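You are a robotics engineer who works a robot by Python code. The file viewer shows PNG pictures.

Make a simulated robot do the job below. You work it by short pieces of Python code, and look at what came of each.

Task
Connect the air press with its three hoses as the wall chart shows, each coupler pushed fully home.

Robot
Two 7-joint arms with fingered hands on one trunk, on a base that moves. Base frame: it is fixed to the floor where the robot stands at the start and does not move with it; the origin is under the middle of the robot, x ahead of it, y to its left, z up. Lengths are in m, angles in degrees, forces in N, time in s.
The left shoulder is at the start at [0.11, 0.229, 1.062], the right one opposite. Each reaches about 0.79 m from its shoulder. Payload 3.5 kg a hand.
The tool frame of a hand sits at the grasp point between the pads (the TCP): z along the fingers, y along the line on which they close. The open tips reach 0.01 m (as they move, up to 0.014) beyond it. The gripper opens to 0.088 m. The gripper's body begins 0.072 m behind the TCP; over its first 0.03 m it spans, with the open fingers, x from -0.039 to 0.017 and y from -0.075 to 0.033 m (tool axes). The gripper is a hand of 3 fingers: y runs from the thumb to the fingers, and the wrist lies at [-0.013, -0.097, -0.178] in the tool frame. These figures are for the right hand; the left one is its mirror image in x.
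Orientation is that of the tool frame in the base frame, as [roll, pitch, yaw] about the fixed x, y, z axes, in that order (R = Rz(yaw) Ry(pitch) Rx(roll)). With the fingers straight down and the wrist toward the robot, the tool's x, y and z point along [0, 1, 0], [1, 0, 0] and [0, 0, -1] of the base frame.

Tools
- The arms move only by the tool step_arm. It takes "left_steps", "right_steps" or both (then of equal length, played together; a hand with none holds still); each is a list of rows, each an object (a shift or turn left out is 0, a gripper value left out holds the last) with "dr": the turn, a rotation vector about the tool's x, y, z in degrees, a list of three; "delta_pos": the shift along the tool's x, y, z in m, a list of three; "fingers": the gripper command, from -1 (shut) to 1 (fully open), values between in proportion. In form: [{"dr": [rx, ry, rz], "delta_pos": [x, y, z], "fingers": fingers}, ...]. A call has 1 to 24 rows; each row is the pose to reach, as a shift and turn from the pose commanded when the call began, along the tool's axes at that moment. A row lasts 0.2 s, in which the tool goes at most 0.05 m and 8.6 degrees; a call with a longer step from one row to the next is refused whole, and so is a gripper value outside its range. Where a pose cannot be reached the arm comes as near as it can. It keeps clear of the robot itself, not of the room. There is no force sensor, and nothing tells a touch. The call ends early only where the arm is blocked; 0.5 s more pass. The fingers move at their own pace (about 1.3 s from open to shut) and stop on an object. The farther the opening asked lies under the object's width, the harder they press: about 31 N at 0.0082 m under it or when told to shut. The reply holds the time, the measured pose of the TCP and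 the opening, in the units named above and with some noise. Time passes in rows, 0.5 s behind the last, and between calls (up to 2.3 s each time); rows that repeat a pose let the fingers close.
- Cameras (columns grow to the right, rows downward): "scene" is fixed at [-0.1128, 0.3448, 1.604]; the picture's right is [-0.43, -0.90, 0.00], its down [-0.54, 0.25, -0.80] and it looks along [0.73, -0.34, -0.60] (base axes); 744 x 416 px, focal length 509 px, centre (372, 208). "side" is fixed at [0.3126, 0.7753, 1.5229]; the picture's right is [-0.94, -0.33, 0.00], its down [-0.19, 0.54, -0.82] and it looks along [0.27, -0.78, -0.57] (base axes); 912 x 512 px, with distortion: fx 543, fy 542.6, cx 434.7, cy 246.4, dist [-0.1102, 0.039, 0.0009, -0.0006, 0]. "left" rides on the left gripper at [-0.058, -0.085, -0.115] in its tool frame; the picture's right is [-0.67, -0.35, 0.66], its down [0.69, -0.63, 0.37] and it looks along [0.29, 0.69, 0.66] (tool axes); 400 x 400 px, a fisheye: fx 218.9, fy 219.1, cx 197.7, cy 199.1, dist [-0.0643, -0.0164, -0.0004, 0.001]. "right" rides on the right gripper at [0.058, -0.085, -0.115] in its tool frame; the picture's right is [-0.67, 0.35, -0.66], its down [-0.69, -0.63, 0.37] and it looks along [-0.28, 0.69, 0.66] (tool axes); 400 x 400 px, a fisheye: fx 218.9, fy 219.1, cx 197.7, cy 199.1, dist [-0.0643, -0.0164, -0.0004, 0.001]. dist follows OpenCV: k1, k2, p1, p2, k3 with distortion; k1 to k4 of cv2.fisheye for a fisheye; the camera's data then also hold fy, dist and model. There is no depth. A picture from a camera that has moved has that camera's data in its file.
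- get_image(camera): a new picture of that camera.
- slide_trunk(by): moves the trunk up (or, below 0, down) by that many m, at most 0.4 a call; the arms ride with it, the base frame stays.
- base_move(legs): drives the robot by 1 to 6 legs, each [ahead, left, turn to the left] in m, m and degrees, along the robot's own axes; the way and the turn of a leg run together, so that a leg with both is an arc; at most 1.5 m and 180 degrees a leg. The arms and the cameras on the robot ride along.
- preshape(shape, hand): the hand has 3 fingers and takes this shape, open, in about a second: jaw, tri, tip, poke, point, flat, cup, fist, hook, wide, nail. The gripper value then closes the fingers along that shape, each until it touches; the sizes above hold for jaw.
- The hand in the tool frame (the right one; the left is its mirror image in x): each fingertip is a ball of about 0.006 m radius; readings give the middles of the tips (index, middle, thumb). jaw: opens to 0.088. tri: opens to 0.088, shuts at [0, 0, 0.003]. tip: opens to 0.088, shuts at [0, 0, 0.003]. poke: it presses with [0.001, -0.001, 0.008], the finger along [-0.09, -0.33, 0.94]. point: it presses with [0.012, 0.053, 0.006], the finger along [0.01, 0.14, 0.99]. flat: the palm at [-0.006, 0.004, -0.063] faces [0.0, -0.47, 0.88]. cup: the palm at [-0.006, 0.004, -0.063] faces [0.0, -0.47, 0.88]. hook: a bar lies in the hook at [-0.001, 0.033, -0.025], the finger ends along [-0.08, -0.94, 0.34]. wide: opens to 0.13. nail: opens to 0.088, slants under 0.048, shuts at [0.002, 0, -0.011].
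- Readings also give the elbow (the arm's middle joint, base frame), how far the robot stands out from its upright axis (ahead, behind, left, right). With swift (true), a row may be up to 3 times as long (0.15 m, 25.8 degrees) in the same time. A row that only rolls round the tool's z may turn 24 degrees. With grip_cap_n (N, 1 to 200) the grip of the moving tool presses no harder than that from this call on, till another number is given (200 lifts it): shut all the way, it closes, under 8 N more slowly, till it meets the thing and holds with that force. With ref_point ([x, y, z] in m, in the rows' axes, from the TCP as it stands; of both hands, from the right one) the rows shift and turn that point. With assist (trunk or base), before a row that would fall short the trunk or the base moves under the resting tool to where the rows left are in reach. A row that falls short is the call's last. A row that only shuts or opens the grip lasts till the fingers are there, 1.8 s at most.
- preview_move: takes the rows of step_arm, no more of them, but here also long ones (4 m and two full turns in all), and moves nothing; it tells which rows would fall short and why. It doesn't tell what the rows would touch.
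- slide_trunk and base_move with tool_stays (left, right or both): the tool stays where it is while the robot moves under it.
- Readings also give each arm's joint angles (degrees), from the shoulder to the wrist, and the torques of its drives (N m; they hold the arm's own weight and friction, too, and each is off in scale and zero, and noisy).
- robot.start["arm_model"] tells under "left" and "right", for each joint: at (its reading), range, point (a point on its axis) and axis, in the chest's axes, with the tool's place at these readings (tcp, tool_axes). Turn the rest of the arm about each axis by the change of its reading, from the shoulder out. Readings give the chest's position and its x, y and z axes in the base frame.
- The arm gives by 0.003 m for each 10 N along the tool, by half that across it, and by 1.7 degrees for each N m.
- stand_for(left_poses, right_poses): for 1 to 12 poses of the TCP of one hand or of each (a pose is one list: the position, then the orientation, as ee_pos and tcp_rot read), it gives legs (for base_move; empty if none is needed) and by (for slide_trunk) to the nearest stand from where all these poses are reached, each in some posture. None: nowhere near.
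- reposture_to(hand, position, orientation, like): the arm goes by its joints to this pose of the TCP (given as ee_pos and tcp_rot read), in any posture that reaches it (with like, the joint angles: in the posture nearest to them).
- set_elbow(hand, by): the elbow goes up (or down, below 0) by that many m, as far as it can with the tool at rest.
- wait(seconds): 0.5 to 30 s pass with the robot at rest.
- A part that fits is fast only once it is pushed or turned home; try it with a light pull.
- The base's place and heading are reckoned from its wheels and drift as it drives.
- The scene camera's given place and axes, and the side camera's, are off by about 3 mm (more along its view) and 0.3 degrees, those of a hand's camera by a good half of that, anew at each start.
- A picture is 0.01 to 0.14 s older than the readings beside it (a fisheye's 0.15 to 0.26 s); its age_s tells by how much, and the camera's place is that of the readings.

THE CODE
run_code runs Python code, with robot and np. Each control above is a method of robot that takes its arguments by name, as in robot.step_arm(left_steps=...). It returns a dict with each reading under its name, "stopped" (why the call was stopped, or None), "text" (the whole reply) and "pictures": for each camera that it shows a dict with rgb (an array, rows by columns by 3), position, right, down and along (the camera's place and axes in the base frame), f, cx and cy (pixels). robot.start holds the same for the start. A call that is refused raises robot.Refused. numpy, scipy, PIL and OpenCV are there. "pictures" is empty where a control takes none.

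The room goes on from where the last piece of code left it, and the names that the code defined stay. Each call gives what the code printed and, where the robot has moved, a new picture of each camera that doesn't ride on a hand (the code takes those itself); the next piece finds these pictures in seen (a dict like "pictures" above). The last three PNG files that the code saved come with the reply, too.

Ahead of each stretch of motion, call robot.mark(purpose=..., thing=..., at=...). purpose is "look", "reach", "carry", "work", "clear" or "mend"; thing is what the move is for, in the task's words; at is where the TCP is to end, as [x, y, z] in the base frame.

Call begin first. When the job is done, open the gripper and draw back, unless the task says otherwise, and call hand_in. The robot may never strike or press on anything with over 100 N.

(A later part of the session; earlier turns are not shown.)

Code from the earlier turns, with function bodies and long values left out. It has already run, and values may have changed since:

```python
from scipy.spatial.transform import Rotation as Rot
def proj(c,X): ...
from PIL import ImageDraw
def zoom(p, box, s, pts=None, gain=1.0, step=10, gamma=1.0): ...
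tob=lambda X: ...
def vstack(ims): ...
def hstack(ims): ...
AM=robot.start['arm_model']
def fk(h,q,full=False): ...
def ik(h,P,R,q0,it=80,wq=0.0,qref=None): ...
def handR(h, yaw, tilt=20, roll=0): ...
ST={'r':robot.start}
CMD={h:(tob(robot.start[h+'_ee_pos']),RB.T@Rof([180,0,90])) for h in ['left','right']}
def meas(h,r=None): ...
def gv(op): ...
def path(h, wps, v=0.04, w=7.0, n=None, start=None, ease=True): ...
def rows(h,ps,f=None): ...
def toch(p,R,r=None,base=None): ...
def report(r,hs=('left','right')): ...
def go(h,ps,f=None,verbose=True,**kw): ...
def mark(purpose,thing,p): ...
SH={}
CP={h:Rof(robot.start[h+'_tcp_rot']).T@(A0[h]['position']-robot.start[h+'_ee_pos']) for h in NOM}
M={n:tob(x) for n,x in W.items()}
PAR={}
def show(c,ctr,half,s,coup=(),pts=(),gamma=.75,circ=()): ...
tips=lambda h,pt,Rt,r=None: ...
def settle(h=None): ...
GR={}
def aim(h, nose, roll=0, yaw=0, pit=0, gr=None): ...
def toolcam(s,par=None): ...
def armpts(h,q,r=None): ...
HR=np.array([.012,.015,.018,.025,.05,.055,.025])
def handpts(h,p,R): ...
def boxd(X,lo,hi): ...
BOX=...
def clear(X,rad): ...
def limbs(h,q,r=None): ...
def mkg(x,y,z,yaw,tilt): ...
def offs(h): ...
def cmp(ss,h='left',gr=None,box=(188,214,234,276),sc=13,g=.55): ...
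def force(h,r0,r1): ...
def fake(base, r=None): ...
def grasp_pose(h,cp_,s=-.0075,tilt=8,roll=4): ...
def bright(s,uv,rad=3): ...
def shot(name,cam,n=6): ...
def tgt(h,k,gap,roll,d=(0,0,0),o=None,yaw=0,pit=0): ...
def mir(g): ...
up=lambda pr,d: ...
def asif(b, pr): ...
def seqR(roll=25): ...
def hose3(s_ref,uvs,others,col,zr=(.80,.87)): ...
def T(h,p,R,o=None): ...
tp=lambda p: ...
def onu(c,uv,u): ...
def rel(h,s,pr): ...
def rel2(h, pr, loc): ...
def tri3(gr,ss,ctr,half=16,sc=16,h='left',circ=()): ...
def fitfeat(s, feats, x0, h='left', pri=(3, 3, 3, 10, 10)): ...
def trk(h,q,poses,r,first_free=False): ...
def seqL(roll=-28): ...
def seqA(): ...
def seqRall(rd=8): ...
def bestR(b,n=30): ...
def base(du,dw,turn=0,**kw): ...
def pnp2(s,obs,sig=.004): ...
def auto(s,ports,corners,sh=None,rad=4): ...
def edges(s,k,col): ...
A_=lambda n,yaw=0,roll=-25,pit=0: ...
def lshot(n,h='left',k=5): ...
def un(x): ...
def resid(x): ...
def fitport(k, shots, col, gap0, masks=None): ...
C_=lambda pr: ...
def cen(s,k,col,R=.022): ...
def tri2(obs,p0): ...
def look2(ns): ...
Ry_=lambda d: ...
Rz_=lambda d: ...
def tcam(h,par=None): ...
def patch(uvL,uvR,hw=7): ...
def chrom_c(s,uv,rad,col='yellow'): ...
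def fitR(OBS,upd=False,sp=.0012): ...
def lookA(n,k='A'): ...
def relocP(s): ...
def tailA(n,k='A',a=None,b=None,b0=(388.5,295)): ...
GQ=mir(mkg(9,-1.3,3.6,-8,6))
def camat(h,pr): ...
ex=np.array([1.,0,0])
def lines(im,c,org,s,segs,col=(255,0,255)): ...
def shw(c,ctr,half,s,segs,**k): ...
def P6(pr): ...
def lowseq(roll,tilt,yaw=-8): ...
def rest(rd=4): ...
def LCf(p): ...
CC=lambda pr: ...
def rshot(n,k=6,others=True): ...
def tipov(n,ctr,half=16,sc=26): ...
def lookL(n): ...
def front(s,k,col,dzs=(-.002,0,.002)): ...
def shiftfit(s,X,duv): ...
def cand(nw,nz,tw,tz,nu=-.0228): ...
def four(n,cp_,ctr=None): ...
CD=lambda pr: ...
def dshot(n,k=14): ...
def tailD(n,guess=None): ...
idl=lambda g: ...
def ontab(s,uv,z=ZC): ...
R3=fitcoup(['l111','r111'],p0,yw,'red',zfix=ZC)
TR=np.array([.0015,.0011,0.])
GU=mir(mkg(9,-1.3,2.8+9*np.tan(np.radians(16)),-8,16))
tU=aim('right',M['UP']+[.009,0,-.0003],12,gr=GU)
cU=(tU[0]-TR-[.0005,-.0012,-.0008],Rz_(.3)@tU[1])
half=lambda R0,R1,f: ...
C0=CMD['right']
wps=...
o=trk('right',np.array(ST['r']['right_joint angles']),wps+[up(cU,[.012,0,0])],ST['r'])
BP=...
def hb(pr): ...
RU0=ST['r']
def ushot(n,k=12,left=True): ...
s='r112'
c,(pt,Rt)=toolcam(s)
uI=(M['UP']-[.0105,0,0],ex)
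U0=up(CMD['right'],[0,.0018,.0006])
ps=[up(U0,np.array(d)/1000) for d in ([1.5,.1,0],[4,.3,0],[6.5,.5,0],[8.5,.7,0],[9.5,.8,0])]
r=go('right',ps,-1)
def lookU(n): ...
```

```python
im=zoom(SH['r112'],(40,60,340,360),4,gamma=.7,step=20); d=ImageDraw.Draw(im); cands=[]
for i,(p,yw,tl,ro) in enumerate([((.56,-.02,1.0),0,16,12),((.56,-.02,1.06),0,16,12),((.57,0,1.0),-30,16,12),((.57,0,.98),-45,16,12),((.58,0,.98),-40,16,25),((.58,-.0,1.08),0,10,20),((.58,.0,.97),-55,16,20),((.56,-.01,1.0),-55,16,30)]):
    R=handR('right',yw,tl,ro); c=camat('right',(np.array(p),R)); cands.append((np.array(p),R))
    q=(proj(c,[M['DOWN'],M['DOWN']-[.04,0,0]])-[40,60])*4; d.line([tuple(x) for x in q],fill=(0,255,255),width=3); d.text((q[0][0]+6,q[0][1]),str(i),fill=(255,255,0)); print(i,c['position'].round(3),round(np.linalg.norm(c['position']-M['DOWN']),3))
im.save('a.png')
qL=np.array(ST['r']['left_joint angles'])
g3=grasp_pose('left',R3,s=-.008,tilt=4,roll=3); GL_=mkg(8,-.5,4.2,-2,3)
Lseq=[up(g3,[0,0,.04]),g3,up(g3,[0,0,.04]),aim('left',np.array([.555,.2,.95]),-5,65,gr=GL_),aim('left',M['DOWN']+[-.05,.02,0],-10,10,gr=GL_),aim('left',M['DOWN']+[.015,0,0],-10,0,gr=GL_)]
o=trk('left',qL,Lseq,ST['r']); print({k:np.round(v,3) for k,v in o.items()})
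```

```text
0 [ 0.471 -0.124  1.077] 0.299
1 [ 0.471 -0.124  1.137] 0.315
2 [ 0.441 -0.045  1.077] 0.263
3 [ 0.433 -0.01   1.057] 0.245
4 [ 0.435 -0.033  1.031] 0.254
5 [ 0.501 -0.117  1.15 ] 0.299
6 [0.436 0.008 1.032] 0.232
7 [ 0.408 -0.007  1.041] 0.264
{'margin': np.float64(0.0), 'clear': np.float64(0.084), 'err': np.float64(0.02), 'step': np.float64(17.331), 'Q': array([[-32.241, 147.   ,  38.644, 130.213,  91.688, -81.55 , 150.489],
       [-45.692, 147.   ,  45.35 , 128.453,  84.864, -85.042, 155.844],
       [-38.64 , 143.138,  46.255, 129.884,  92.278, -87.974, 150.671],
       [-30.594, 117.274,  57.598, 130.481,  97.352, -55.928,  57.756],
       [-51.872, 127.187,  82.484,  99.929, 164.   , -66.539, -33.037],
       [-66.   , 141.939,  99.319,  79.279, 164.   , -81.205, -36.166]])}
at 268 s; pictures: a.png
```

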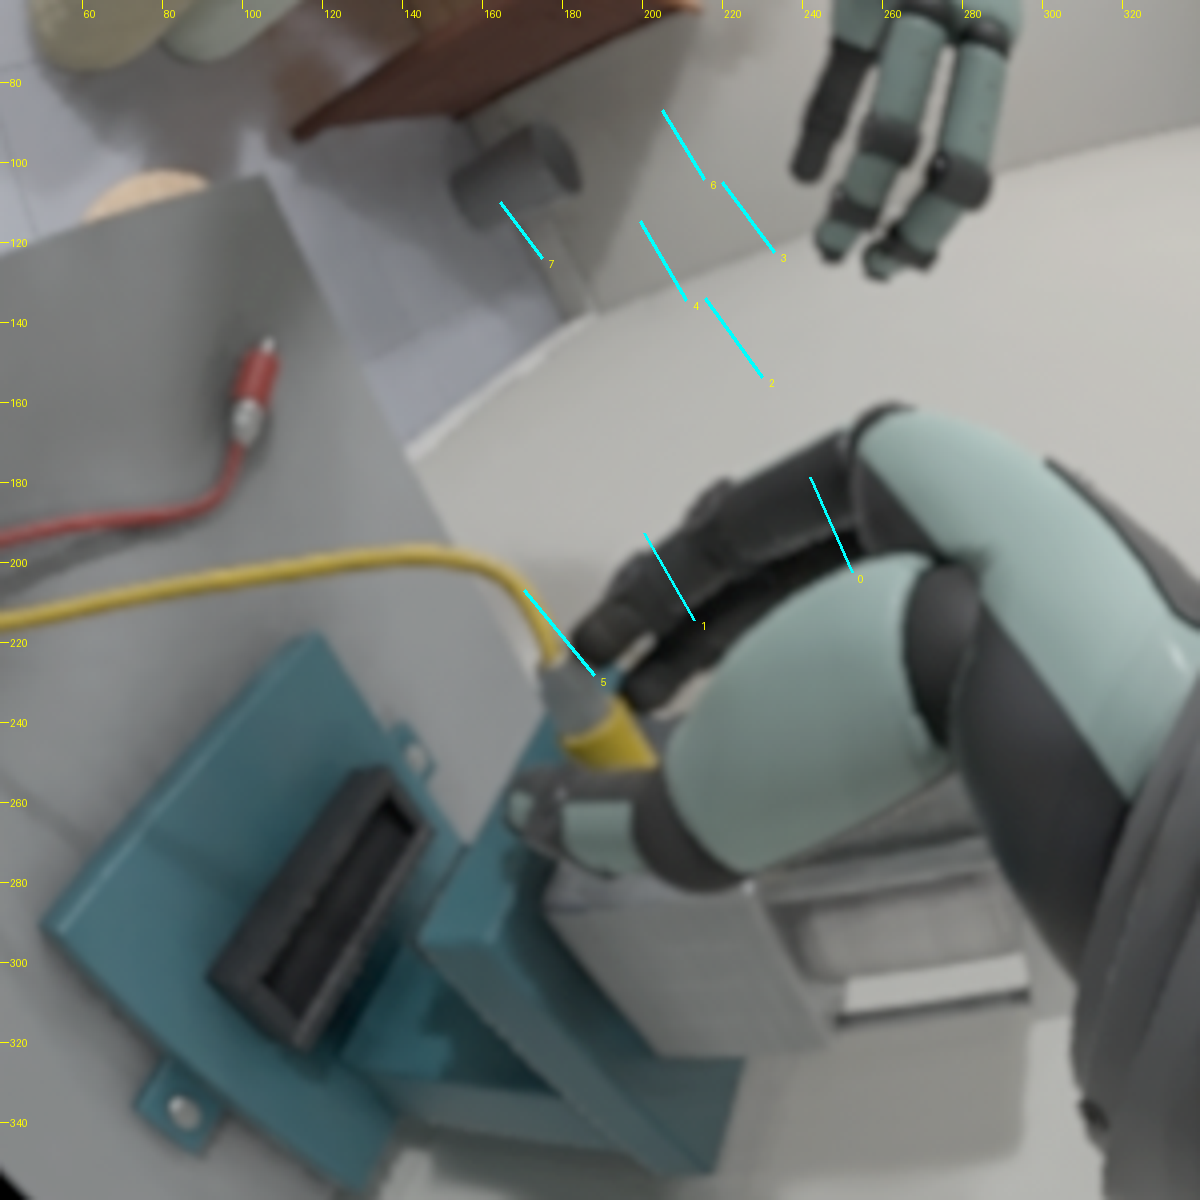

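```python
import inspect
r=ST['r']; report(r)
print(r.keys())
print('CMD',CMD)
print('U0',U0)
for h in ['left','right']:
    print(h,AM[h]['range'])
print(BOX)
print(r['robot x, y, heading'],r['chest position'],r['chest axes'])
print(cands)
print(GR, GQ if 'GQ' in globals() else None)
```

```text
left t 268.2 tcp [0.5582 0.2609 1.0019] err mm [-1.3  0.2  0.7] rot err [ 0.1  0.2 -0.2] open 0.0479 
  q [1.6, 83.7, 40.9, 131.8, 105.2, -65.8, -15.2] elbow [0.213 0.494 1.012] tq [3.29, 8.57, 4.91, -1.23, -0.13, 0.54, -0.03] 
  tips [[-0.0055, 0.0316, 0.0029], [0.0101, 0.032, 0.0025], [0.0003, -0.0317, 0.0022]]
right t 268.2 tcp [0.6226 0.1156 0.9478] err mm [-5.4 -2.3  1.6] rot err [-0.2  0.5 -0.2] open 0.0071 
  q [97.1, 14.2, -46.1, 70.7, 103.8, -75.6, -16.5] elbow [ 0.463 -0.249  1.008] tq [16.92, 8.8, 6.5, -2.08, -2.53, 0.95, -0.45] 
  tips [[0.0059, 0.0085, 0.0034], [-0.0088, 0.008, 0.0029], [0.0054, -0.0089, 0.0029]]
dict_keys(['stopped', 'text', 't', 'left_ee_pos', 'left_tcp_rot', 'left_opening', 'left_shape', 'left_fingertips', 'left_joint angles', 'left_joint torques', 'left_elbow', 'right_ee_pos', 'right_tcp_rot', 'right_opening', 'right_shape', 'right_fingertips', 'right_joint angles', 'right_joint torques', 'right_elbow', "right joints allow a turn about the tool's z of", 'trunk travel left (down, up)', 'robot x, y, heading', 'stands out', 'chest position', 'chest axes', 'pictures'])
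CMD {'left': (array([0.5595, 0.2607, 1.0012]), array([[ 0.6578,  0.3647,  0.6589],
       [ 0.3596, -0.9208,  0.1507],
       [ 0.6617,  0.1379, -0.7369]])), 'right': (array([0.6279, 0.1179, 0.9462]), array([[-0.9514, -0.1443,  0.2719],
       [-0.0903,  0.9753,  0.2014],
       [-0.2943,  0.1671, -0.941 ]]))}
U0 (array([0.6184, 0.1171, 0.9462]), array([[-0.9514, -0.1443,  0.2719],
       [-0.0903,  0.9753,  0.2014],
       [-0.2943,  0.1671, -0.941 ]]))
left [[-66.0, 170.0], [-23.0, 147.0], [-147.0, 147.0], [2.0, 144.0], [-164.0, 164.0], [-164.0, 164.0], [-172.0, 172.0]]
right [[-66.0, 170.0], [-23.0, 147.0], [-147.0, 147.0], [2.0, 144.0], [-164.0, 164.0], [-164.0, 164.0], [-172.0, 172.0]]
[([0.45, -0.77, 0], [0.77, 0.3, 0.802]), ([0.765, -2, 0], [2, 2, 3]), ([-2, -2, 0], [2, -0.765, 3]), ([0.67, -0.63, 0.8], [0.74, -0.519, 0.88]), ([0.685, -0.61, 0.8], [0.77, -0.53, 0.95]), ([0.67, -0.276, 0.8], [0.74, -0.133, 0.877]), ([0.685, -0.262, 0.8], [0.725, -0.146, 0.913]), ([0.641, 0.087, 0.9], [0.7, 0.143, 1.053]), ([0.634, 0.069, 0.9], [0.75, 0.163, 0.925]), ([0.614, 0.046, 0.8], [0.76, 0.186, 0.818])]
[0.0717, -0.0114, 16.8] [0.1253, 0.0045, 1.0411] [[0.9195, 0.2776, -0.2785], [-0.2892, 0.9573, -0.0009], [0.2663, 0.0813, 0.9604]]
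[(array([ 0.56, -0.02,  1.  ]), array([[-0.9613,  0.    ,  0.2756],
       [ 0.0573,  0.9781,  0.1999],
       [-0.2696,  0.2079, -0.9403]])), (array([ 0.56, -0.02,  1.06]), array([[-0.9613,  0.    ,  0.2756],
       [ 0.0573,  0.9781,  0.1999],
       [-0.2696,  0.2079, -0.9403]])), (array([0.57, 0.  , 1.  ]), array([[-0.8038,  0.4891,  0.3386],
       [ 0.5303,  0.8471,  0.0353],
       [-0.2696,  0.2079, -0.9403]])), (array([0.57, 0.  , 0.98]), array([[-0.6392,  0.6917,  0.3362],
       [ 0.7202,  0.6917, -0.0536],
       [-0.2696,  0.2079, -0.9403]])), (array([0.58, 0.  , 0.98]), array([[-0.6615,  0.5826,  0.4723],
       [ 0.7071,  0.6943,  0.134 ],
       [-0.2498,  0.4226, -0.8712]])), (array([ 0.58, -0.  ,  1.08]), array([[-0.9848,  0.    ,  0.1736],
       [ 0.0594,  0.9397,  0.3368],
       [-0.1632,  0.342 , -0.9254]])), (array([0.58, 0.  , 0.97]), array([[-0.4741,  0.7698,  0.4274],
       [ 0.8415,  0.539 , -0.0372],
       [-0.259 ,  0.342 , -0.9033]])), (array([ 0.56, -0.01,  1.  ]), array([[-0.4385,  0.7094,  0.5518],
       [ 0.8665,  0.4967,  0.0499],
       [-0.2387,  0.5   , -0.8325]]))]
{'left': (array([ 0.0074, -0.0003,  0.0055]), array([ 0.9923, -0.0399,  0.1169])), 'right': (array([-0.009 , -0.0013,  0.0054]), array([-0.9519, -0.1392,  0.273 ]))} (array([-0.009 , -0.0013,  0.0036]), array([-0.9848, -0.1392,  0.1035]))
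at 268 s; pictures: none, as the robot has not moved
```

```python
r=ST['r']
qr=np.array(r['right_joint angles']); ql=np.array(r['left_joint angles'])
Ur=up(U0,[.001,0,0]); lift=(Ur[0]-Ur[1][:,2]*.025+[-.012,0,0],Ur[1])
for i,c in enumerate(cands):
    t=trk('right',qr,[Ur,lift,c],r)
    print(i,c[0],{k:(np.round(v,3) if k!='Q' else v[-1].round(0)) for k,v in t.items()})
print([ (p.round(3)) for p,R in Lseq])
print(R3, M['DOWN'])
```

```text
0 [ 0.56 -0.02  1.  ] {'margin': np.float64(36.935), 'clear': np.float64(0.059), 'err': np.float64(0.0), 'step': np.float64(12.017), 'Q': array([ 90.,  41., -41., 107., 109., -79.,   6.])}
1 [ 0.56 -0.02  1.06] {'margin': np.float64(36.935), 'clear': np.float64(0.059), 'err': np.float64(0.0), 'step': np.float64(8.39), 'Q': array([ 98.,  41., -39., 102., 116., -84.,   8.])}
2 [0.57 0.   1.  ] {'margin': np.float64(31.459), 'clear': np.float64(0.059), 'err': np.float64(0.0), 'step': np.float64(13.101), 'Q': array([100.,  39., -53., 113.,  85., -86.,  53.])}
3 [0.57 0.   0.98] {'margin': np.float64(29.582), 'clear': np.float64(0.059), 'err': np.float64(0.0), 'step': np.float64(13.006), 'Q': array([103.,  36., -59., 114.,  81., -98.,  76.])}
4 [0.58 0.   0.98] {'margin': np.float64(23.52), 'clear': np.float64(0.059), 'err': np.float64(0.0), 'step': np.float64(11.712), 'Q': array([ 88.,  36., -50., 120.,  62., -90.,  67.])}
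5 [ 0.58 -0.    1.08] {'margin': np.float64(36.935), 'clear': np.float64(0.059), 'err': np.float64(0.0), 'step': np.float64(5.911), 'Q': array([ 97.,  36., -36.,  92., 121., -81.,   3.])}
6 [0.58 0.   0.97] {'margin': np.float64(26.91), 'clear': np.float64(0.059), 'err': np.float64(0.0), 'step': np.float64(13.495), 'Q': array([  97.,   32.,  -58.,  117.,   69., -109.,   91.])}
7 [ 0.56 -0.01  1.  ] {'margin': np.float64(17.366), 'clear': np.float64(0.059), 'err': np.float64(0.0), 'step': np.float64(12.541), 'Q': array([  92.,   32.,  -53.,  127.,   63., -115.,   94.])}
[array([0.542, 0.218, 0.85 ]), array([0.542, 0.218, 0.81 ]), array([0.542, 0.218, 0.85 ]), array([0.543, 0.175, 0.954]), array([0.564, 0.131, 1.028]), array([0.628, 0.116, 1.028])]
(array([0.5371, 0.2236, 0.8079]), array([-0.5941,  0.8044,  0.    ])) [0.6411 0.1158 1.0243]
at 268 s; pictures: none, as the robot has not moved
```

```python
def pv(h,wps,start=None):
    rw=rows(h,wps)
    o=robot.preview_move(**{h+'_steps':rw}); return o
o=pv('left',Lseq); print(o.keys()); print(o['text'])
```

```text
dict_keys(['stopped', 'text', 'left hand would fall short', 'left fingertips at the last pose, as now bent (base frame)', 'pictures'])
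left hand would fall short: row 6 (row 6: joint 1, 5 at its end (1 is at the shoulder); short by 0.029 m and 5.0 degrees; another posture of the arm reaches the last pose; with assist the robot looks for a place from which the rows are in reach)
left fingertips at the last pose, as now bent (base frame): [[0.551, 0.301, 1.031], [0.566, 0.306, 1.032], [0.537, 0.36, 1.022]]
at 268 s; pictures: scene, side
```

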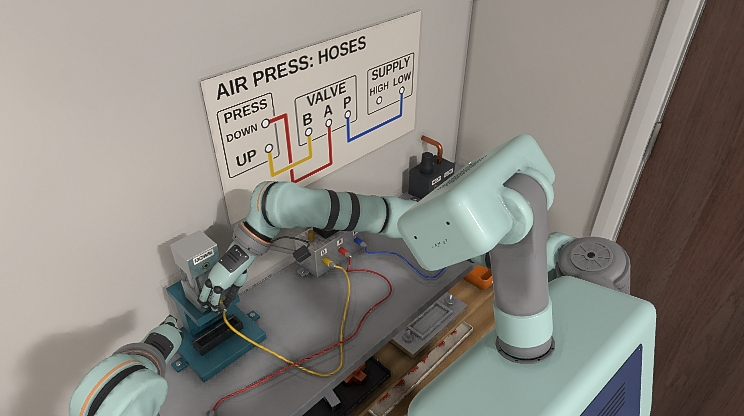

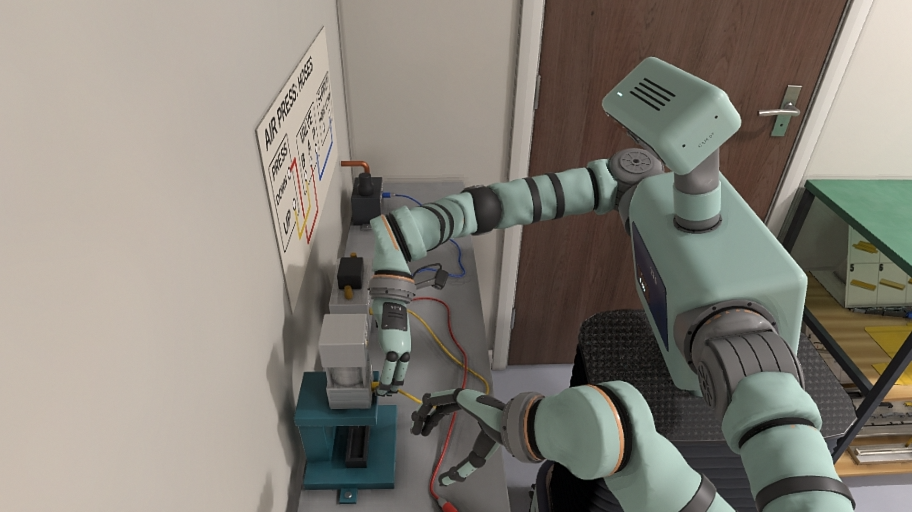

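```python
rng=np.random.default_rng(0)
def sols(h,pr,r=None,n=150):
    r=r or ST['r']; rg=np.array(AM[h]['range']); out=[]
    for _ in range(n):
        q0=rng.uniform(rg[:,0],rg[:,1]); q,e=ik(h,*toch(*pr,r),q0,it=60)
        if e<1e-4 and not any(abs(q-o).max()<12 for o in out): out.append(q)
    out.sort(key=lambda q:(np.sign(q[5]),q[2]))
    for q in out:
        X,rad=limbs(h,q,r); el=armpts(h,q,r)[2][3]
        print(q.round(0),'marg',np.minimum(q-rg[:,0],rg[:,1]-q).min().round(0),'elbow',el.round(2),'clr',clear(X,rad)[7:].min().round(3))
    return out
print('pick'); s1=sols('left',Lseq[1]); print('down'); s2=sols('left',Lseq[-1])
t=trk('left',np.array(ST['r']['left_joint angles']),Lseq,ST['r']); print(t['Q'].round(0))
```

```text
pick
[ 134.   68. -140.  135.   79.  -86.  164.] marg 7.0 elbow [0.41 0.34 1.19] clr 0.121
[ 118.   77. -118.  136.   83. -101.  161.] marg 8.0 elbow [0.4  0.39 1.14] clr 0.121
[  75.   78.  -68.  136.   92. -128.  160.] marg 8.0 elbow [0.38 0.43 1.03] clr 0.121
[  53.   68.  -41.  135.  100. -151.  163.] marg 9.0 elbow [0.36 0.42 0.95] clr 0.11
[  47.   62.  -33.  135.  106. -164.  168.] marg 0.0 elbow [0.36 0.42 0.92] clr 0.094
[  33.    2.    5.  134.   38. -160.   90.] marg 4.0 elbow [0.29 0.18 0.75] clr 0.04
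[  35.   -7.   10.  134.   18. -145.   69.] marg 10.0 elbow [0.29 0.13 0.75] clr 0.043
[  37.  -18.   16.  134.    0. -130.   50.] marg 5.0 elbow [0.28 0.08 0.77] clr 0.05
[-46. 147.  45. 128.  85. -85. 156.] marg 0.0 elbow [0.38 0.35 1.18] clr 0.121
[ -66.  140.   68.  128.   86. -100.  154.] marg 0.0 elbow [0.37 0.39 1.13] clr 0.121
[ 137.   65. -143.  135. -149.   82.  -63.] marg 4.0 elbow [0.41 0.33 1.21] clr 0.121
[ 126.   73. -129.  136. -155.   94.  -74.] marg 8.0 elbow [0.41 0.37 1.17] clr 0.121
[ 108.   79. -107.  136. -163.  107.  -88.] marg 1.0 elbow [0.4  0.4  1.12] clr 0.121
[  57.   71.  -46.  135.  163.  144. -133.] marg 1.0 elbow [0.37 0.43 0.97] clr 0.119
[  47.   62.  -33.  135.  138.  164. -160.] marg 0.0 elbow [0.36 0.42 0.92] clr 0.095
[ 33.   3.   4. 134.  74. 164. 127.] marg 0.0 elbow [0.29 0.19 0.75] clr 0.039
[ 39. -23.  20. 134.  87. 124. 136.] marg 0.0 elbow [0.28 0.06 0.78] clr 0.054
[ -46.  147.   45.  128. -144.   85.  -73.] marg 0.0 elbow [0.38 0.35 1.18] clr 0.121
[ -60.  141.   61.  128. -152.   96.  -83.] marg 6.0 elbow [0.37 0.38 1.14] clr 0.121
down
[ 152.   69. -143.   86. -157.  -71.  -70.] marg 4.0 elbow [0.37 0.34 1.25] clr 0.07
[106.  78. -71.  87. 164. -83. -33.] marg 0.0 elbow [0.4  0.4  1.13] clr 0.07
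[  85.   68.  -34.   86.  152. -101.  -14.] marg 12.0 elbow [0.42 0.38 1.05] clr 0.07
[  77.   53.  -12.   86.  146. -123.    3.] marg 18.0 elbow [0.45 0.35 1.  ] clr 0.07
[  76.   43.    1.   86.  148. -141.   17.] marg 16.0 elbow [0.46 0.31 0.97] clr 0.07
[ -38.  147.   54.   75. -164.  -78.  -59.] marg 0.0 elbow [0.37 0.34 1.2 ] clr 0.07
[ 144.    4.  129.   87.  -21. -154.  -68.] marg 10.0 elbow [0.42 0.05 1.21] clr 0.07
[ 148.    7.  134.   87.  -34. -143.  -77.] marg 13.0 elbow [0.41 0.06 1.23] clr 0.07
[ 154.   15.  147.   86.  -58. -123.  -89.] marg 0.0 elbow [0.4  0.1  1.26] clr 0.07
[ 151.   69. -142.   86.  -17.   71.   72.] marg 5.0 elbow [0.37 0.34 1.25] clr 0.07
[ 141.   75. -124.   87.  -32.   72.   82.] marg 23.0 elbow [0.38 0.37 1.22] clr 0.07
[ 131.   78. -108.   87.  -42.   74.   89.] marg 39.0 elbow [0.38 0.38 1.19] clr 0.07
[121.  79. -92.  87. -51.  77.  94.] marg 49.0 elbow [0.39 0.39 1.16] clr 0.07
[110.  79. -77.  87. -60.  81.  98.] marg 57.0 elbow [0.4  0.39 1.14] clr 0.07
[100.  77. -62.  87. -69.  86. 101.] marg 57.0 elbow [0.4  0.4  1.11] clr 0.07
[ 87.  70. -40.  86. -86.  97. 103.] marg 58.0 elbow [0.42 0.39 1.07] clr 0.07
[ 81.  63. -26.  86. -99. 107. 103.] marg 57.0 elbow [0.43 0.37 1.03] clr 0.07
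[  76.   48.   -5.   86. -129.  131.   94.] marg 33.0 elbow [0.45 0.33 0.98] clr 0.07
[  76.   38.    6.   86. -157.  153.   78.] marg 7.0 elbow [0.47 0.29 0.96] clr 0.07
[-39. 147.  54.  75. -28.  78.  77.] marg 0.0 elbow [0.37 0.34 1.2 ] clr 0.07
[-46. 145.  66.  75. -37.  79.  82.] marg 2.0 elbow [0.37 0.35 1.18] clr 0.07
[-61. 143.  90.  75. -54.  83.  89.] marg 4.0 elbow [0.38 0.37 1.15] clr 0.07
[142.   2. 125.  87.  23. 164. -27.] marg 0.0 elbow [0.42 0.05 1.2 ] clr 0.07
[149.   8. 138.  87.  35. 138.  -5.] marg 9.0 elbow [0.41 0.07 1.23] clr 0.07
[154.  15. 147.  86.  36. 123.   5.] marg 0.0 elbow [0.4  0.1  1.26] clr 0.07
[[-32. 147.  39. 130.  92. -82. 150.]
 [-46. 147.  45. 128.  85. -85. 156.]
 [-39. 143.  46. 130.  92. -88. 151.]
 [-31. 117.  58. 130.  97. -56.  58.]
 [-52. 127.  82. 100. 164. -67. -33.]
 [-66. 142.  99.  79. 164. -81. -36.]]
at 268 s; pictures: none, as the robot has not moved
```

```python
import time,itertools
r=ST['r']; ql=np.array(r['left_joint angles'])
x,y,hd=r['robot x, y, heading']; b0=tob([x,y,0]); print(b0,hd)
for k in SH:
    if SH[k].get('cam')=='left' and 'r' in SH[k]:
        rr=SH[k]['r']; p=meas('left',rr)[0]
        if p[2]>.9 and p[0]>.59: print(k,p.round(3),rr['left_joint angles'],tob(list(rr['robot x, y, heading'][:2])+[0]).round(3),rr['robot x, y, heading'][2],rr['chest position'])
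g3=grasp_pose('left',R3,s=-.008,tilt=4,roll=3)
G3=mkg(8,-0.3,3.6,-2,3)
def seqL(roll):
    d=aim('left',M['DOWN']+[.012,0,0],roll,gr=G3); a=aim('left',M['DOWN']+[-.04,0,0],roll,gr=G3)
    mid=(np.array([.535,.185,.94]),half(g3[1],a[1]) if False else Rot.from_rotvec(Rot.from_matrix(a[1]@g3[1].T).as_rotvec()*.5).as_matrix()@g3[1])
    return [up(g3,[0,0,.04]),g3,up(g3,[0,0,.04]),mid,a,d]
t0=time.time(); res=[]
for du,dw,dh in itertools.product([0,-.06,-.12],[-.06,0,.06,.12],[0,-17]):
    rf=fake((b0[0]+du,b0[1]+dw,hd+dh)); t=trk('left',ql,seqL(-10),rf)
    print(du,dw,dh,round(t['margin']),round(t['clear'],3),round(t['err'],4),round(t['step']),t['Q'][1].round(0),t['Q'][-1].round(0))
print(time.time()-t0)
```

```text
[ 0.063 -0.036  0.   ] 16.8
l61 [0.592 0.116 0.946] [71.6, 70.3, -41.7, 109.1, 136.0, -55.6, -32.3] [0.063 0.049 0.   ] 17.2 [0.0963, 0.0873, 1.0428]
l62 [0.619 0.116 0.947] [73.6, 66.2, -42.1, 101.2, 138.2, -60.1, -34.7] [0.063 0.049 0.   ] 17.2 [0.0947, 0.087, 1.0418]
l63 [0.617 0.115 0.945] [72.1, 64.6, -39.7, 100.2, 142.3, -65.7, -47.9] [0.063 0.049 0.   ] 17.2 [0.0953, 0.0876, 1.043]
l64 [0.623 0.116 0.943] [72.9, 62.4, -39.9, 95.8, 144.0, -68.7, -49.5] [0.063 0.049 0.   ] 17.2 [0.0909, 0.0852, 1.0428]
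l65 [0.626 0.118 0.943] [72.7, 62.3, -39.7, 95.1, 144.5, -69.3, -50.0] [0.063 0.049 0.   ] 17.2 [0.0915, 0.0855, 1.0437]
l66 [0.611 0.113 0.943] [43.9, 52.9, -33.7, 137.8, 14.3, -53.2, -3.9] [0.063 0.049 0.   ] 17.2 [0.0945, 0.0871, 1.0425]
l67 [0.611 0.113 0.943] [43.9, 52.9, -33.7, 137.8, 14.3, -53.2, -3.9] [0.063 0.049 0.   ] 17.2 [0.0945, 0.0871, 1.0425]
l68 [0.61  0.113 0.942] [43.9, 52.9, -33.7, 137.9, 14.3, -53.3, -3.9] [0.063 0.049 0.   ] 17.2 [0.0945, 0.0871, 1.0425]
l69 [0.613 0.113 0.94 ] [43.9, 52.9, -33.9, 136.4, 13.8, -51.2, -4.4] [0.063 0.05  0.   ] 17.2 [0.0913, 0.0863, 1.0436]
l71 [0.616 0.114 0.937] [43.7, 52.9, -33.9, 135.3, 13.0, -49.8, -4.7] [0.063 0.05  0.   ] 17.2 [0.0908, 0.0868, 1.0436]
l72 [0.624 0.114 0.935] [44.4, 52.9, -34.0, 134.2, 13.4, -49.1, -4.9] [0.063 0.049 0.   ] 17.2 [0.0936, 0.0853, 1.0423]
l73 [0.622 0.114 0.935] [44.0, 52.9, -33.8, 135.2, 13.3, -50.1, -4.8] [0.063 0.049 0.   ] 17.2 [0.0958, 0.0866, 1.0427]
l74 [0.621 0.115 0.937] [43.8, 53.0, -33.8, 135.6, 13.3, -50.5, -4.7] [0.063 0.049 0.   ] 17.2 [0.0963, 0.0869, 1.0427]
0 -0.06 0 1 0.073 0.0 15 [-31. 145.  23. 130.  75. -69. 150.] [  78.   70.  -25.   83.  157. -111.  -14.]
0 -0.06 -17 0 0.073 0.0199 58 [-66.  97.  56. 140.  71. -96. 142.] [  28.   87.   22.   93.  163. -113.  -13.]
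0 0 0 0 0.086 0.019 21 [-46. 147.  45. 128.  85. -85. 156.] [-66. 141.  99.  80. 164. -81. -36.]
0 0 -17 0 0.073 0.0231 48 [ -66.  111.   59.  142.   81. -104.  158.] [ 37. 101.  -1.  98. 164. -89. -26.]
0 0.06 0 0 0.081 0.0156 20 [ -66.  147.   73.  127.   92. -104.  160.] [-65. 147.  99.  79. 164. -76. -36.]
0 0.06 -17 0 0.073 0.022 39 [ -66.  126.   63.  140.   91. -111.  172.] [-61. 119.  90.  96. 164. -74. -33.]
0 0.12 0 0 0.107 0.0596 24 [ -66.  147.   77.  128.   93. -103.  160.] [-57. 147.  89.  88. 164. -62. -38.]
0 0.12 -17 0 0.073 0.0166 43 [-39. 147.  40. 135.  98. -91. 172.] [-64. 126.  95.  95. 157. -68. -27.]
-0.06 -0.06 0 0 0.108 0.0514 23 [-41. 147.  33. 115.  80. -66. 139.] [-66. 146.  99.  63. 164. -91. -40.]
-0.06 -0.06 -17 0 0.073 0.0 12 [ -13.   87.   18.  131.   78. -110.  130.] [  52.   88.   -4.   77.  163. -115.  -19.]
-0.06 0 0 0 0.112 0.0383 22 [-58. 147.  58. 114.  86. -86. 144.] [-66. 147.  98.  69. 164. -83. -40.]
-0.06 0 -17 0 0.073 0.0 26 [-37. 120.  30. 130.  81. -90. 150.] [  63.   89.  -19.   84.  159. -102.  -21.]
-0.06 0.06 0 0 0.122 0.0499 24 [-66. 147.  73. 116.  88. -95. 147.] [-66. 147.  97.  75. 164. -74. -41.]
-0.06 0.06 -17 0 0.083 0.0126 42 [-42. 135.  37. 129.  88. -90. 159.] [-66. 127.  94.  81. 164. -79. -36.]
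-0.06 0.12 0 0 0.135 0.0774 24 [-66. 147.  76. 119.  90. -95. 149.] [-60. 147.  90.  83. 164. -62. -43.]
-0.06 0.12 -17 0 0.073 0.0 18 [-45. 147.  44. 124.  96. -90. 165.] [-64. 135.  93.  77. 164. -76. -34.]
-0.12 -0.06 0 0 0.121 0.0777 23 [-56. 147.  51.  99.  84. -70. 126.] [-66. 147.  97.  59. 164. -87. -45.]
-0.12 -0.06 -17 0 0.073 0.0 12 [   8.   93.   -3.  119.   78. -101.  125.] [  74.   79.  -18.   56.  160. -127.  -20.]
-0.12 0 0 0 0.127 0.0791 26 [-66. 147.  68. 102.  84. -83. 132.] [-66. 147.  96.  66. 164. -78. -46.]
-0.12 0 -17 4 0.073 0.0 17 [  32.   88.  -22.  121.   84. -116.  137.] [  75.   74.  -18.   63.  153. -119.  -17.]
-0.12 0.06 0 0 0.142 0.094 24 [-66. 147.  72. 107.  86. -86. 136.] [-66. 147.  95.  72. 164. -70. -47.]
-0.12 0.06 -17 0 0.099 0.0315 30 [-36. 147.  25. 115.  89. -70. 148.] [-66. 137.  94.  64. 164. -84. -38.]
-0.12 0.12 0 0 0.158 0.119 29 [-66. 147.  76. 111.  86. -87. 139.] [-62. 147.  89.  79. 164. -59. -48.]
-0.12 0.12 -17 0 0.088 0.0176 21 [-52. 147.  49. 111.  95. -88. 153.] [-66. 145.  95.  58. 164. -84. -36.]
12.977744817733765
at 268 s; pictures: none, as the robot has not moved
```

```python
def elb(h,q,dz,r):
    P,R=fk(h,q)[:2]; z0=armpts(h,q,r)[2][3][2]; q=np.array(q,float); last=None
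    for _ in range(200):
        z=armpts(h,q,r)[2][3][2]
        if abs(z-z0)>=abs(dz): break
        p,rr,pts,ax=fk(h,q,True); J=np.vstack([np.cross(ax,p-pts).T,ax.T]); n=np.linalg.svd(J)[2][-1]
        if (armpts(h,q+n,r)[2][3][2]-z)*dz<0: n=-n
        q,e=ik(h,P,R,q+n*2,it=10)
    return q
r=ST['r']
for dz in [-.05,-.1,-.15]:
    q0=elb('left',ql,dz,r); print('dz',dz,q0.round(0),armpts('left',q0,r)[2][3].round(3))
    for du,dw in [(0,0),(-.06,0),(0,.07),(-.06,.07)]:
        rf=fake((b0[0]+du,b0[1]+dw,hd))
        for roll in [-10,-35,-60]:
            t=trk('left',q0,seqL(roll),rf)
            print('  ',du,dw,roll,round(t['margin']),round(t['clear'],3),round(t['err'],4),round(t['step']),t['Q'][1].round(0),t['Q'][-1].round(0))
```

```text
dz -0.05 [ 15.  74.  35. 133. 107. -81. -11.] [0.24  0.483 0.961]
   0 0 -10 0 0.086 0.019 21 [-46. 147.  45. 128.  85. -85. 156.] [-66. 141.  99.  80. 164. -81. -36.]
   0 0 -35 0 0.104 0.0978 37 [-46. 147.  45. 128.  85. -85. 156.] [-66. 132.  95.  97. 164. -51. -47.]
   0 0 -60 0 0.073 0.0 20 [-46. 147.  45. 128.  85. -85. 156.] [ 62.  75. -37.  88. -22.  70.  70.]
   -0.06 0 -10 3 0.073 0.0 14 [  58.   64.  -41.  122.   89. -139.  147.] [  85.   46.  -12.   67.  142. -130.   -3.]
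   -0.06 0 -35 3 0.073 0.0 14 [  58.   64.  -41.  122.   89. -139.  147.] [  73.   47.   -5.   68.  148. -110.  -20.]
   -0.06 0 -60 3 0.073 0.0 15 [  58.   64.  -41.  122.   89. -139.  147.] [ 63.  44.  -0.  68. 160. -96. -37.]
   0 0.07 -10 0 0.085 0.0228 23 [ -66.  147.   73.  127.   92. -104.  160.] [-63. 147.  96.  81. 164. -74. -36.]
   0 0.07 -35 0 0.106 0.0743 34 [ -66.  147.   73.  127.   92. -104.  160.] [-66. 140.  96.  95. 164. -47. -47.]
   0 0.07 -60 0 0.121 0.1614 36 [ -66.  147.   73.  127.   92. -104.  160.] [-66. 134.  81. 123. -68. -23. 172.]
   -0.06 0.07 -10 2 0.073 0.0 15 [  72.   57.  -57.  119.   99. -147.  164.] [  87.   35.   -7.   68.  132. -131.    3.]
   -0.06 0.07 -35 2 0.073 0.0 15 [  72.   57.  -57.  119.   99. -147.  164.] [  75.   40.   -6.   72.  138. -103.  -18.]
   -0.06 0.07 -60 2 0.073 0.0 22 [  72.   57.  -57.  119.   99. -147.  164.] [ 65.  42.  -9.  73. 156. -81. -43.]
dz -0.1 [  27.   62.   33.  133.  110. -100.   -6.] [0.279 0.454 0.91 ]
   0 0 -10 0 0.086 0.019 27 [-46. 147.  45. 128.  85. -85. 156.] [-66. 141.  99.  80. 164. -81. -36.]
   0 0 -35 0 0.104 0.0978 37 [-46. 147.  45. 128.  85. -85. 156.] [-66. 132.  95.  97. 164. -51. -47.]
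   0 0 -60 0 0.073 0.0 27 [-46. 147.  45. 128.  85. -85. 156.] [ 62.  75. -37.  88. -22.  70.  70.]
   -0.06 0 -10 3 0.073 0.0 13 [  51.   57.  -32.  122.   90. -150.  147.] [  84.   37.    3.   67.  142. -149.   10.]
   -0.06 0 -35 3 0.072 0.0 15 [  51.   57.  -32.  122.   90. -150.  147.] [  74.   38.   10.   68.  142. -124.  -10.]
   -0.06 0 -60 3 0.058 0.0 16 [  51.   57.  -32.  122.   90. -150.  147.] [  64.   36.   12.   68.  152. -105.  -28.]
   0 0.07 -10 0 0.085 0.0228 29 [ -66.  147.   73.  127.   92. -104.  160.] [-63. 147.  96.  81. 164. -74. -36.]
   0 0.07 -35 0 0.106 0.0743 34 [ -66.  147.   73.  127.   92. -104.  160.] [-66. 140.  96.  95. 164. -47. -47.]
   0 0.07 -60 0 0.121 0.1614 36 [ -66.  147.   73.  127.   92. -104.  160.] [-66. 134.  81. 123. -68. -23. 172.]
   -0.06 0.07 -10 1 0.067 0.0 15 [  68.   55.  -52.  119.  101. -154.  166.] [  87.   26.    6.   68.  131. -148.   13.]
   -0.06 0.07 -35 1 0.073 0.0 15 [  68.   55.  -52.  119.  101. -154.  166.] [  75.   32.    4.   72.  133. -114.  -12.]
   -0.06 0.07 -60 1 0.073 0.0 16 [  68.   55.  -52.  119.  101. -154.  166.] [ 65.  36.  -1.  73. 149. -87. -37.]
dz -0.15 [  40.   46.   36.  134.  119. -130.    6.] [0.34  0.388 0.861]
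   0 0 -10 0 0.086 0.019 40 [-46. 147.  45. 128.  85. -85. 156.] [-66. 141.  99.  80. 164. -81. -36.]
   0 0 -35 0 0.091 0.0978 40 [-46. 147.  45. 128.  85. -85. 156.] [-66. 132.  95.  97. 164. -51. -47.]
   0 0 -60 0 0.073 0.0 40 [-46. 147.  45. 128.  85. -85. 156.] [ 62.  75. -37.  88. -22.  70.  70.]
   -0.06 0 -10 0 0.053 0.0 25 [  46.   48.  -22.  121.   91. -162.  147.] [  85.   32.   11.   67.  147. -164.   23.]
   -0.06 0 -35 0 0.053 0.0 25 [  46.   48.  -22.  121.   91. -162.  147.] [  75.   32.   19.   69.  140. -135.   -2.]
   -0.06 0 -60 0 0.049 0.0 25 [  46.   48.  -22.  121.   91. -162.  147.] [  65.   32.   18.   68.  148. -110.  -24.]
   0 0.07 -10 0 0.085 0.0228 57 [ -66.  147.   73.  127.   92. -104.  160.] [-63. 147.  96.  81. 164. -74. -36.]
   0 0.07 -35 0 0.106 0.0743 57 [ -66.  147.   73.  127.   92. -104.  160.] [-66. 140.  96.  95. 164. -47. -47.]
   0 0.07 -60 0 0.121 0.1614 57 [ -66.  147.   73.  127.   92. -104.  160.] [-66. 134.  81. 123. -68. -23. 172.]
   -0.06 0.07 -10 0 0.046 0.0 22 [  66.   53.  -48.  119.  103. -159.  168.] [  88.   21.   14.   68.  135. -163.   24.]
   -0.06 0.07 -35 0 0.059 0.0 22 [  66.   53.  -48.  119.  103. -159.  168.] [  76.   29.   10.   73.  131. -120.   -8.]
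   -0.06 0.07 -60 0 0.069 0.0 22 [  66.   53.  -48.  119.  103. -159.  168.] [ 65.  33.   3.  73. 146. -91. -34.]
at 268 s; pictures: none, as the robot has not moved
```

```python
def trk2(h,q,ps,r):
    rg=np.array(AM[h]['range']); Q=[]; er=0; cl=1e9
    for p,R in ps:
        q,e=ik(h,*toch(p,R,r),q,it=25); Q.append(q); er=max(er,e); X,rad=limbs(h,q,r); cl=min(cl,clear(X,rad)[7:].min())
    Q=np.array(Q); mg=np.minimum(Q-rg[:,0],rg[:,1]-Q)
    return dict(Q=Q,marg=mg.min(0).round(0),err=round(er,4),clear=round(cl,3),step=abs(np.diff(Q,axis=0)).max().round(0))
def slerp(Ra,Rb,t): return Rot.from_rotvec(Rot.from_matrix(Rb@Ra.T).as_rotvec()*t).as_matrix()@Ra
def plan(du,dw,dz,roll,show=False):
    rf=fake((b0[0]+du,b0[1]+dw,hd)); q0=elb('left',ql,dz,r) if dz else ql
    st=armpts('left',q0,rf)[:2]
    a=aim('left',M['DOWN']+[-.03,0,0],roll,gr=G3); d=aim('left',M['DOWN']+[.012,0,0],roll,gr=G3)
    p1=path('left',[(np.array([.54,.25,.92]),slerp(st[1],g3[1],.55)),up(g3,[0,0,.035]),g3],start=st)
    p2=path('left',[up(g3,[0,0,.04]),(np.array([.545,.205,.94]),slerp(g3[1],a[1],.55)),a,d],start=g3)
    t=trk2('left',q0,p1+p2,rf)
    print(du,dw,dz,roll,t['marg'],t['err'],t['clear'],t['step'],t['Q'][len(p1)-1].round(0),t['Q'][-1].round(0))
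    if show: print(t['Q'].round(0))
for du in [-.06,-.09]:
    for dw in [0,.04]:
        for dz in [0,-.03,-.06]:
            plan(du,dw,dz,-25)
```

```text
-0.06 0 0 -25 [ 0.  0. 50.  9.  0. 74. 28.] 0.0801 0.11 21.0 [-58. 147.  58. 114.  86. -86. 144.] [-66. 144.  97.  75. 164. -69. -43.]
-0.06 0 -0.03 -25 [ 77.  58. 103.   8.  18.  21.  22.] 0.0 0.073 13.0 [  59.   65.  -43.  122.   89. -138.  147.] [  78.   48.   -9.   68.  146. -116.  -15.]
-0.06 0 -0.06 -25 [ 84.  67. 108.   8.  19.  17.  20.] 0.0 0.073 13.0 [  56.   63.  -39.  122.   89. -142.  147.] [  78.   44.   -2.   68.  143. -123.  -10.]
-0.06 0.04 0 -25 [ 0.  0. 49.  7.  0. 60. 25.] 0.068 0.112 23.0 [-66. 147.  71. 115.  88. -95. 147.] [-66. 147.  98.  76. 164. -66. -43.]
-0.06 0.04 -0.03 -25 [77. 56. 94.  6. 24. 17. 12.] 0.0 0.073 14.0 [  68.   61.  -53.  121.   95. -143.  157.] [  79.   43.   -8.   70.  140. -113.  -13.]
-0.06 0.04 -0.06 -25 [85. 62. 97.  6. 25. 14. 10.] 0.0 0.073 14.0 [  65.   60.  -49.  121.   96. -146.  158.] [  79.   39.   -2.   70.  137. -120.   -8.]
-0.09 0 0 -25 [ 0.  0. 49. 12.  0. 71. 34.] 0.0887 0.119 20.0 [-66. 147.  68. 107.  85. -88. 138.] [-66. 147.  98.  69. 164. -71. -44.]
-0.09 0 -0.03 -25 [ 77.  60. 107.  11.  18.  22.  29.] 0.0 0.073 13.0 [  59.   61.  -40.  115.   85. -136.  139.] [  84.   45.  -10.   55.  144. -120.  -19.]
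-0.09 0 -0.06 -25 [ 85.  64. 113.  11.  21.  15.  28.] 0.0 0.073 13.0 [  55.   57.  -34.  115.   84. -142.  138.] [  84.   41.   -2.   55.  141. -126.  -15.]
-0.09 0.04 0 -25 [ 0.  0. 49. 11.  0. 63. 31.] 0.081 0.126 22.0 [-66. 147.  71. 110.  86. -90. 141.] [-66. 147.  97.  74. 164. -64. -45.]
-0.09 0.04 -0.03 -25 [77. 58. 99. 10. 24. 17. 19.] 0.0 0.073 13.0 [  66.   57.  -48.  114.   90. -141.  149.] [  85.   41.   -9.   58.  139. -116.  -18.]
-0.09 0.04 -0.06 -25 [ 85.  60. 103.  10.  27.  11.  17.] 0.0 0.073 14.0 [  62.   54.  -42.  114.   90. -147.  149.] [  84.   37.   -1.   58.  135. -123.  -13.]
at 268 s; pictures: none, as the robot has not moved
```

```python
print(HR)
a=aim('left',M['DOWN']+[-.03,0,0],-25,gr=G3); d=aim('left',M['DOWN']+[.012,0,0],-25,gr=G3)
XL=np.vstack([handpts('left',*p) for p in (a,d)]); RL=np.r_[HR,HR]
rf=fake((b0[0]-.07,b0[1]+.02,hd))
for p,yaw,tilt,roll in [((.57,0,1.0),-30,16,12),((.57,-.03,1.0),-30,16,12),((.58,-.04,.98),-40,16,20),((.57,-.04,.98),-45,16,12),((.58,-.04,1.0),-20,16,20),((.56,-.03,.98),-35,16,25)]:
    pr=(np.array(p),handR('right',yaw,tilt,roll)); X=handpts('right',*pr)
    dd=(np.linalg.norm(X[:,None]-XL[None],axis=2)-np.array(HR)[:,None]-RL[None]).min()
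    c=camat('right',pr); q,e=ik('right',*toch(*pr,rf),[100,39,-53,113,85,-86,53])
    print(p,yaw,roll,'gap',dd.round(3),'px',proj(c,M['DOWN'])[0].round(0),proj(c,M['UP'])[0].round(0),'cam',(pr[0]+pr[1]@CP['right']).round(3),np.linalg.norm(pr[0]+pr[1]@CP['right']-M['DOWN']).round(3),q.round(0),round(e,4))
ks=[k for k in SH if SH[k].get('cam')=='right'][-1]; print(ks)
from PIL import Image
Image.fromarray(np.clip(SH[ks]['rgb'],0,255).astype('uint8')).resize((800,800)).save('a.png')
```

```text
[0.012 0.015 0.018 0.025 0.05  0.055 0.025]
(0.57, 0, 1.0) -30 12 gap -0.014 px [231. 154.] [174. 177.] cam [ 0.441 -0.045  1.076] 0.262 [ 98.  39. -50.  99.  87. -80.  36.] 0.0
(0.57, -0.03, 1.0) -30 12 gap 0.015 px [227. 136.] [173. 159.] cam [ 0.441 -0.075  1.076] 0.281 [ 95.  43. -49. 102.  89. -79.  33.] 0.0
(0.58, -0.04, 0.98) -40 20 gap 0.039 px [210. 108.] [155. 137.] cam [ 0.439 -0.069  1.041] 0.275 [ 89.  44. -49. 108.  71. -76.  47.] 0.0
(0.57, -0.04, 0.98) -45 12 gap 0.038 px [224.  97.] [167. 124.] cam [ 0.433 -0.05   1.056] 0.268 [ 97.  43. -54. 106.  79. -87.  56.] 0.0
(0.58, -0.04, 1.0) -20 20 gap 0.029 px [216. 151.] [165. 175.] cam [ 0.457 -0.116  1.061] 0.298 [ 88.  45. -42. 100.  93. -67.  12.] 0.0
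(0.56, -0.03, 0.98) -35 25 gap 0.028 px [213. 135.] [160. 162.] cam [ 0.419 -0.075  1.03 ] 0.293 [ 84.  45. -46. 114.  67. -70.  45.] 0.0
r114
at 268 s; pictures: a.png
```

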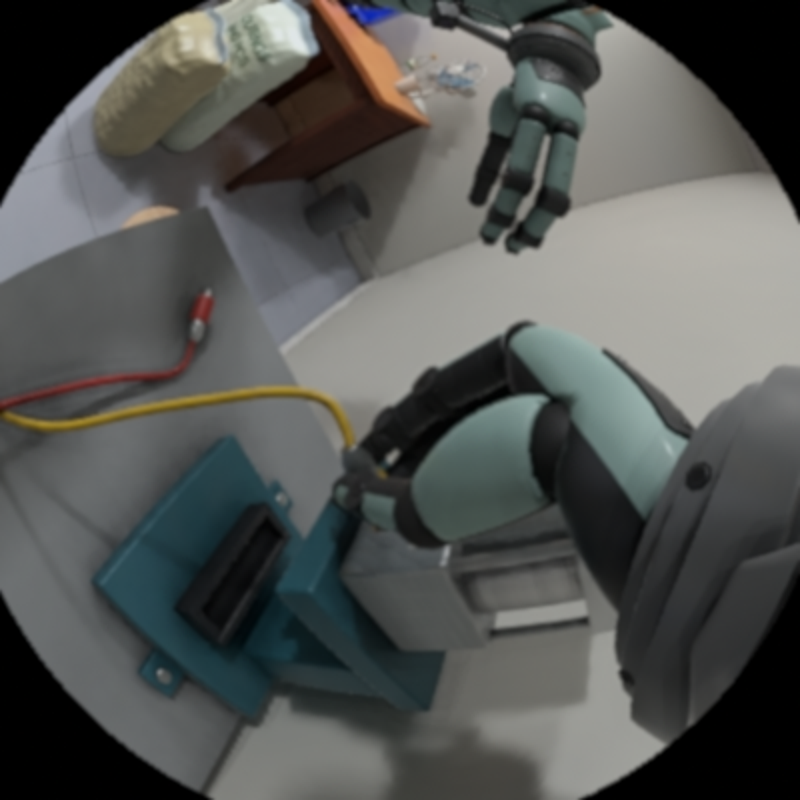

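```python
tgt=up(U0,[-.001,0,0])
mark('work','yellow coupler in UP: light pull',tgt[0])
r=go('right',path('right',[tgt],n=5),-1,grip_cap_n=16)
force('right',RU0,r); print('vs unloaded',((meas('right',r)[0]-meas('right',RU0)[0])*1000).round(1))
ushot('115',8,left=False); print(edges('s115','UP','yellow'))
lookU('115').save('a.png')
```

```text
right t 269.7 tcp [0.6186 0.1148 0.9453] err mm [ 1.2 -2.3 -0.9] rot err [-0.1  0.5 -0.4] open 0.0081 
  q [96.5, 15.1, -46.5, 73.7, 102.5, -75.3, -14.2] elbow [ 0.465 -0.254  1.004] tq [15.04, 2.58, 4.21, 2.65, 0.49, 0.38, 0.19] 
  tips [[0.0049, 0.0091, 0.0029], [-0.0097, 0.0093, 0.0017], [0.0026, -0.009, 0.0022]]
dtau [-0.65 -1.67 -0.43  0.97  0.5   0.02  0.11] force at tcp [ 3.  -0.6  0.9] resid [-0.34 -0.16  0.14  0.12 -0.06 -0.    0.01] wrench [ 4.04  0.14  1.32 -0.16  0.2   0.17]
vs unloaded [0.2 1.5 0.7]
[-1.1 12.2]
at 270 s; pictures: scene, side
```

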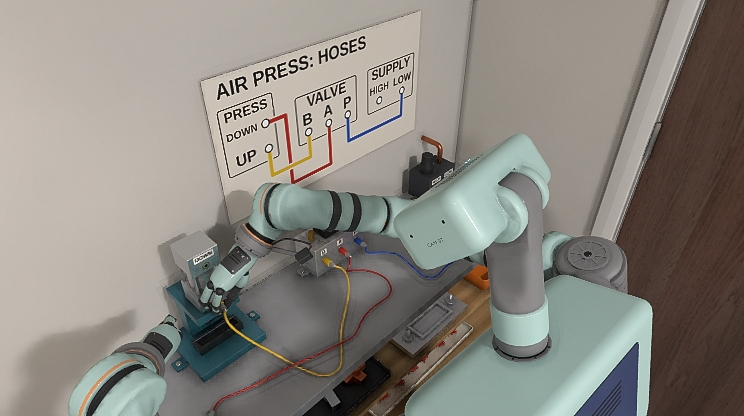

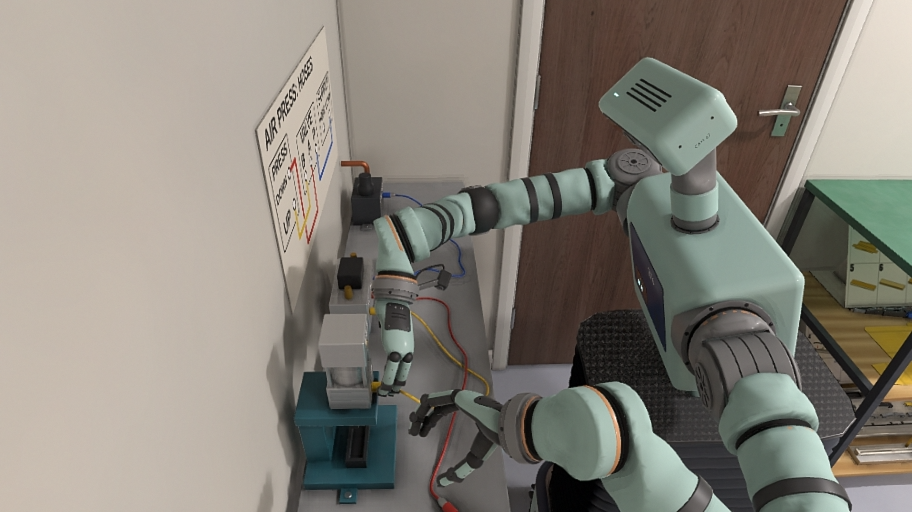

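```python
RPK=(np.array([.58,-.04,.985]),handR('right',-40,16,20))
mark('clear','yellow coupler in UP',RPK[0])
c0=CMD['right']
r=go('right',[c0],gv(.023),verbose=False); print(r['right_opening'],r['t'])
lift=(c0[0]-c0[1][:,2]*.022+[-.003,0,0],c0[1])
l2=(lift[0]+[-.02,-.025,.018],slerp(c0[1],RPK[1],.15))
ps=path('right',[lift,l2,RPK],v=.03)
t=trk2('right',np.array(r['right_joint angles']),ps,r); print(len(ps),t['marg'],t['clear'])
if r['right_opening']>.02:
    r=go('right',ps,gv(.023))
    r=settle(); ushot('116',10,left=True); print(edges('s116','UP','yellow'))
    look2(['116']).save('a.png')
```

```text
0.0221 271.0
10 [ 72.  38.  97.  21.  60.  75. 107.] 0.063
right t 273.3 tcp [ 0.5801 -0.0422  0.9861] err mm [ 0.1 -2.2  1.1] rot err [ 0.3 -0.1 -0.1] open 0.0225 
  q [90.7, 44.6, -48.9, 123.8, 72.4, -89.8, 65.6] elbow [ 0.437 -0.406  1.022] tq [13.25, 4.01, 4.63, -0.4, -0.42, 0.01, 0.15] 
  tips [[0.005, 0.0182, 0.0024], [-0.0084, 0.0178, 0.003], [0.0, -0.0184, 0.0026]]
[ 0.8 20.9]
at 274 s; pictures: scene, side, a.png
```

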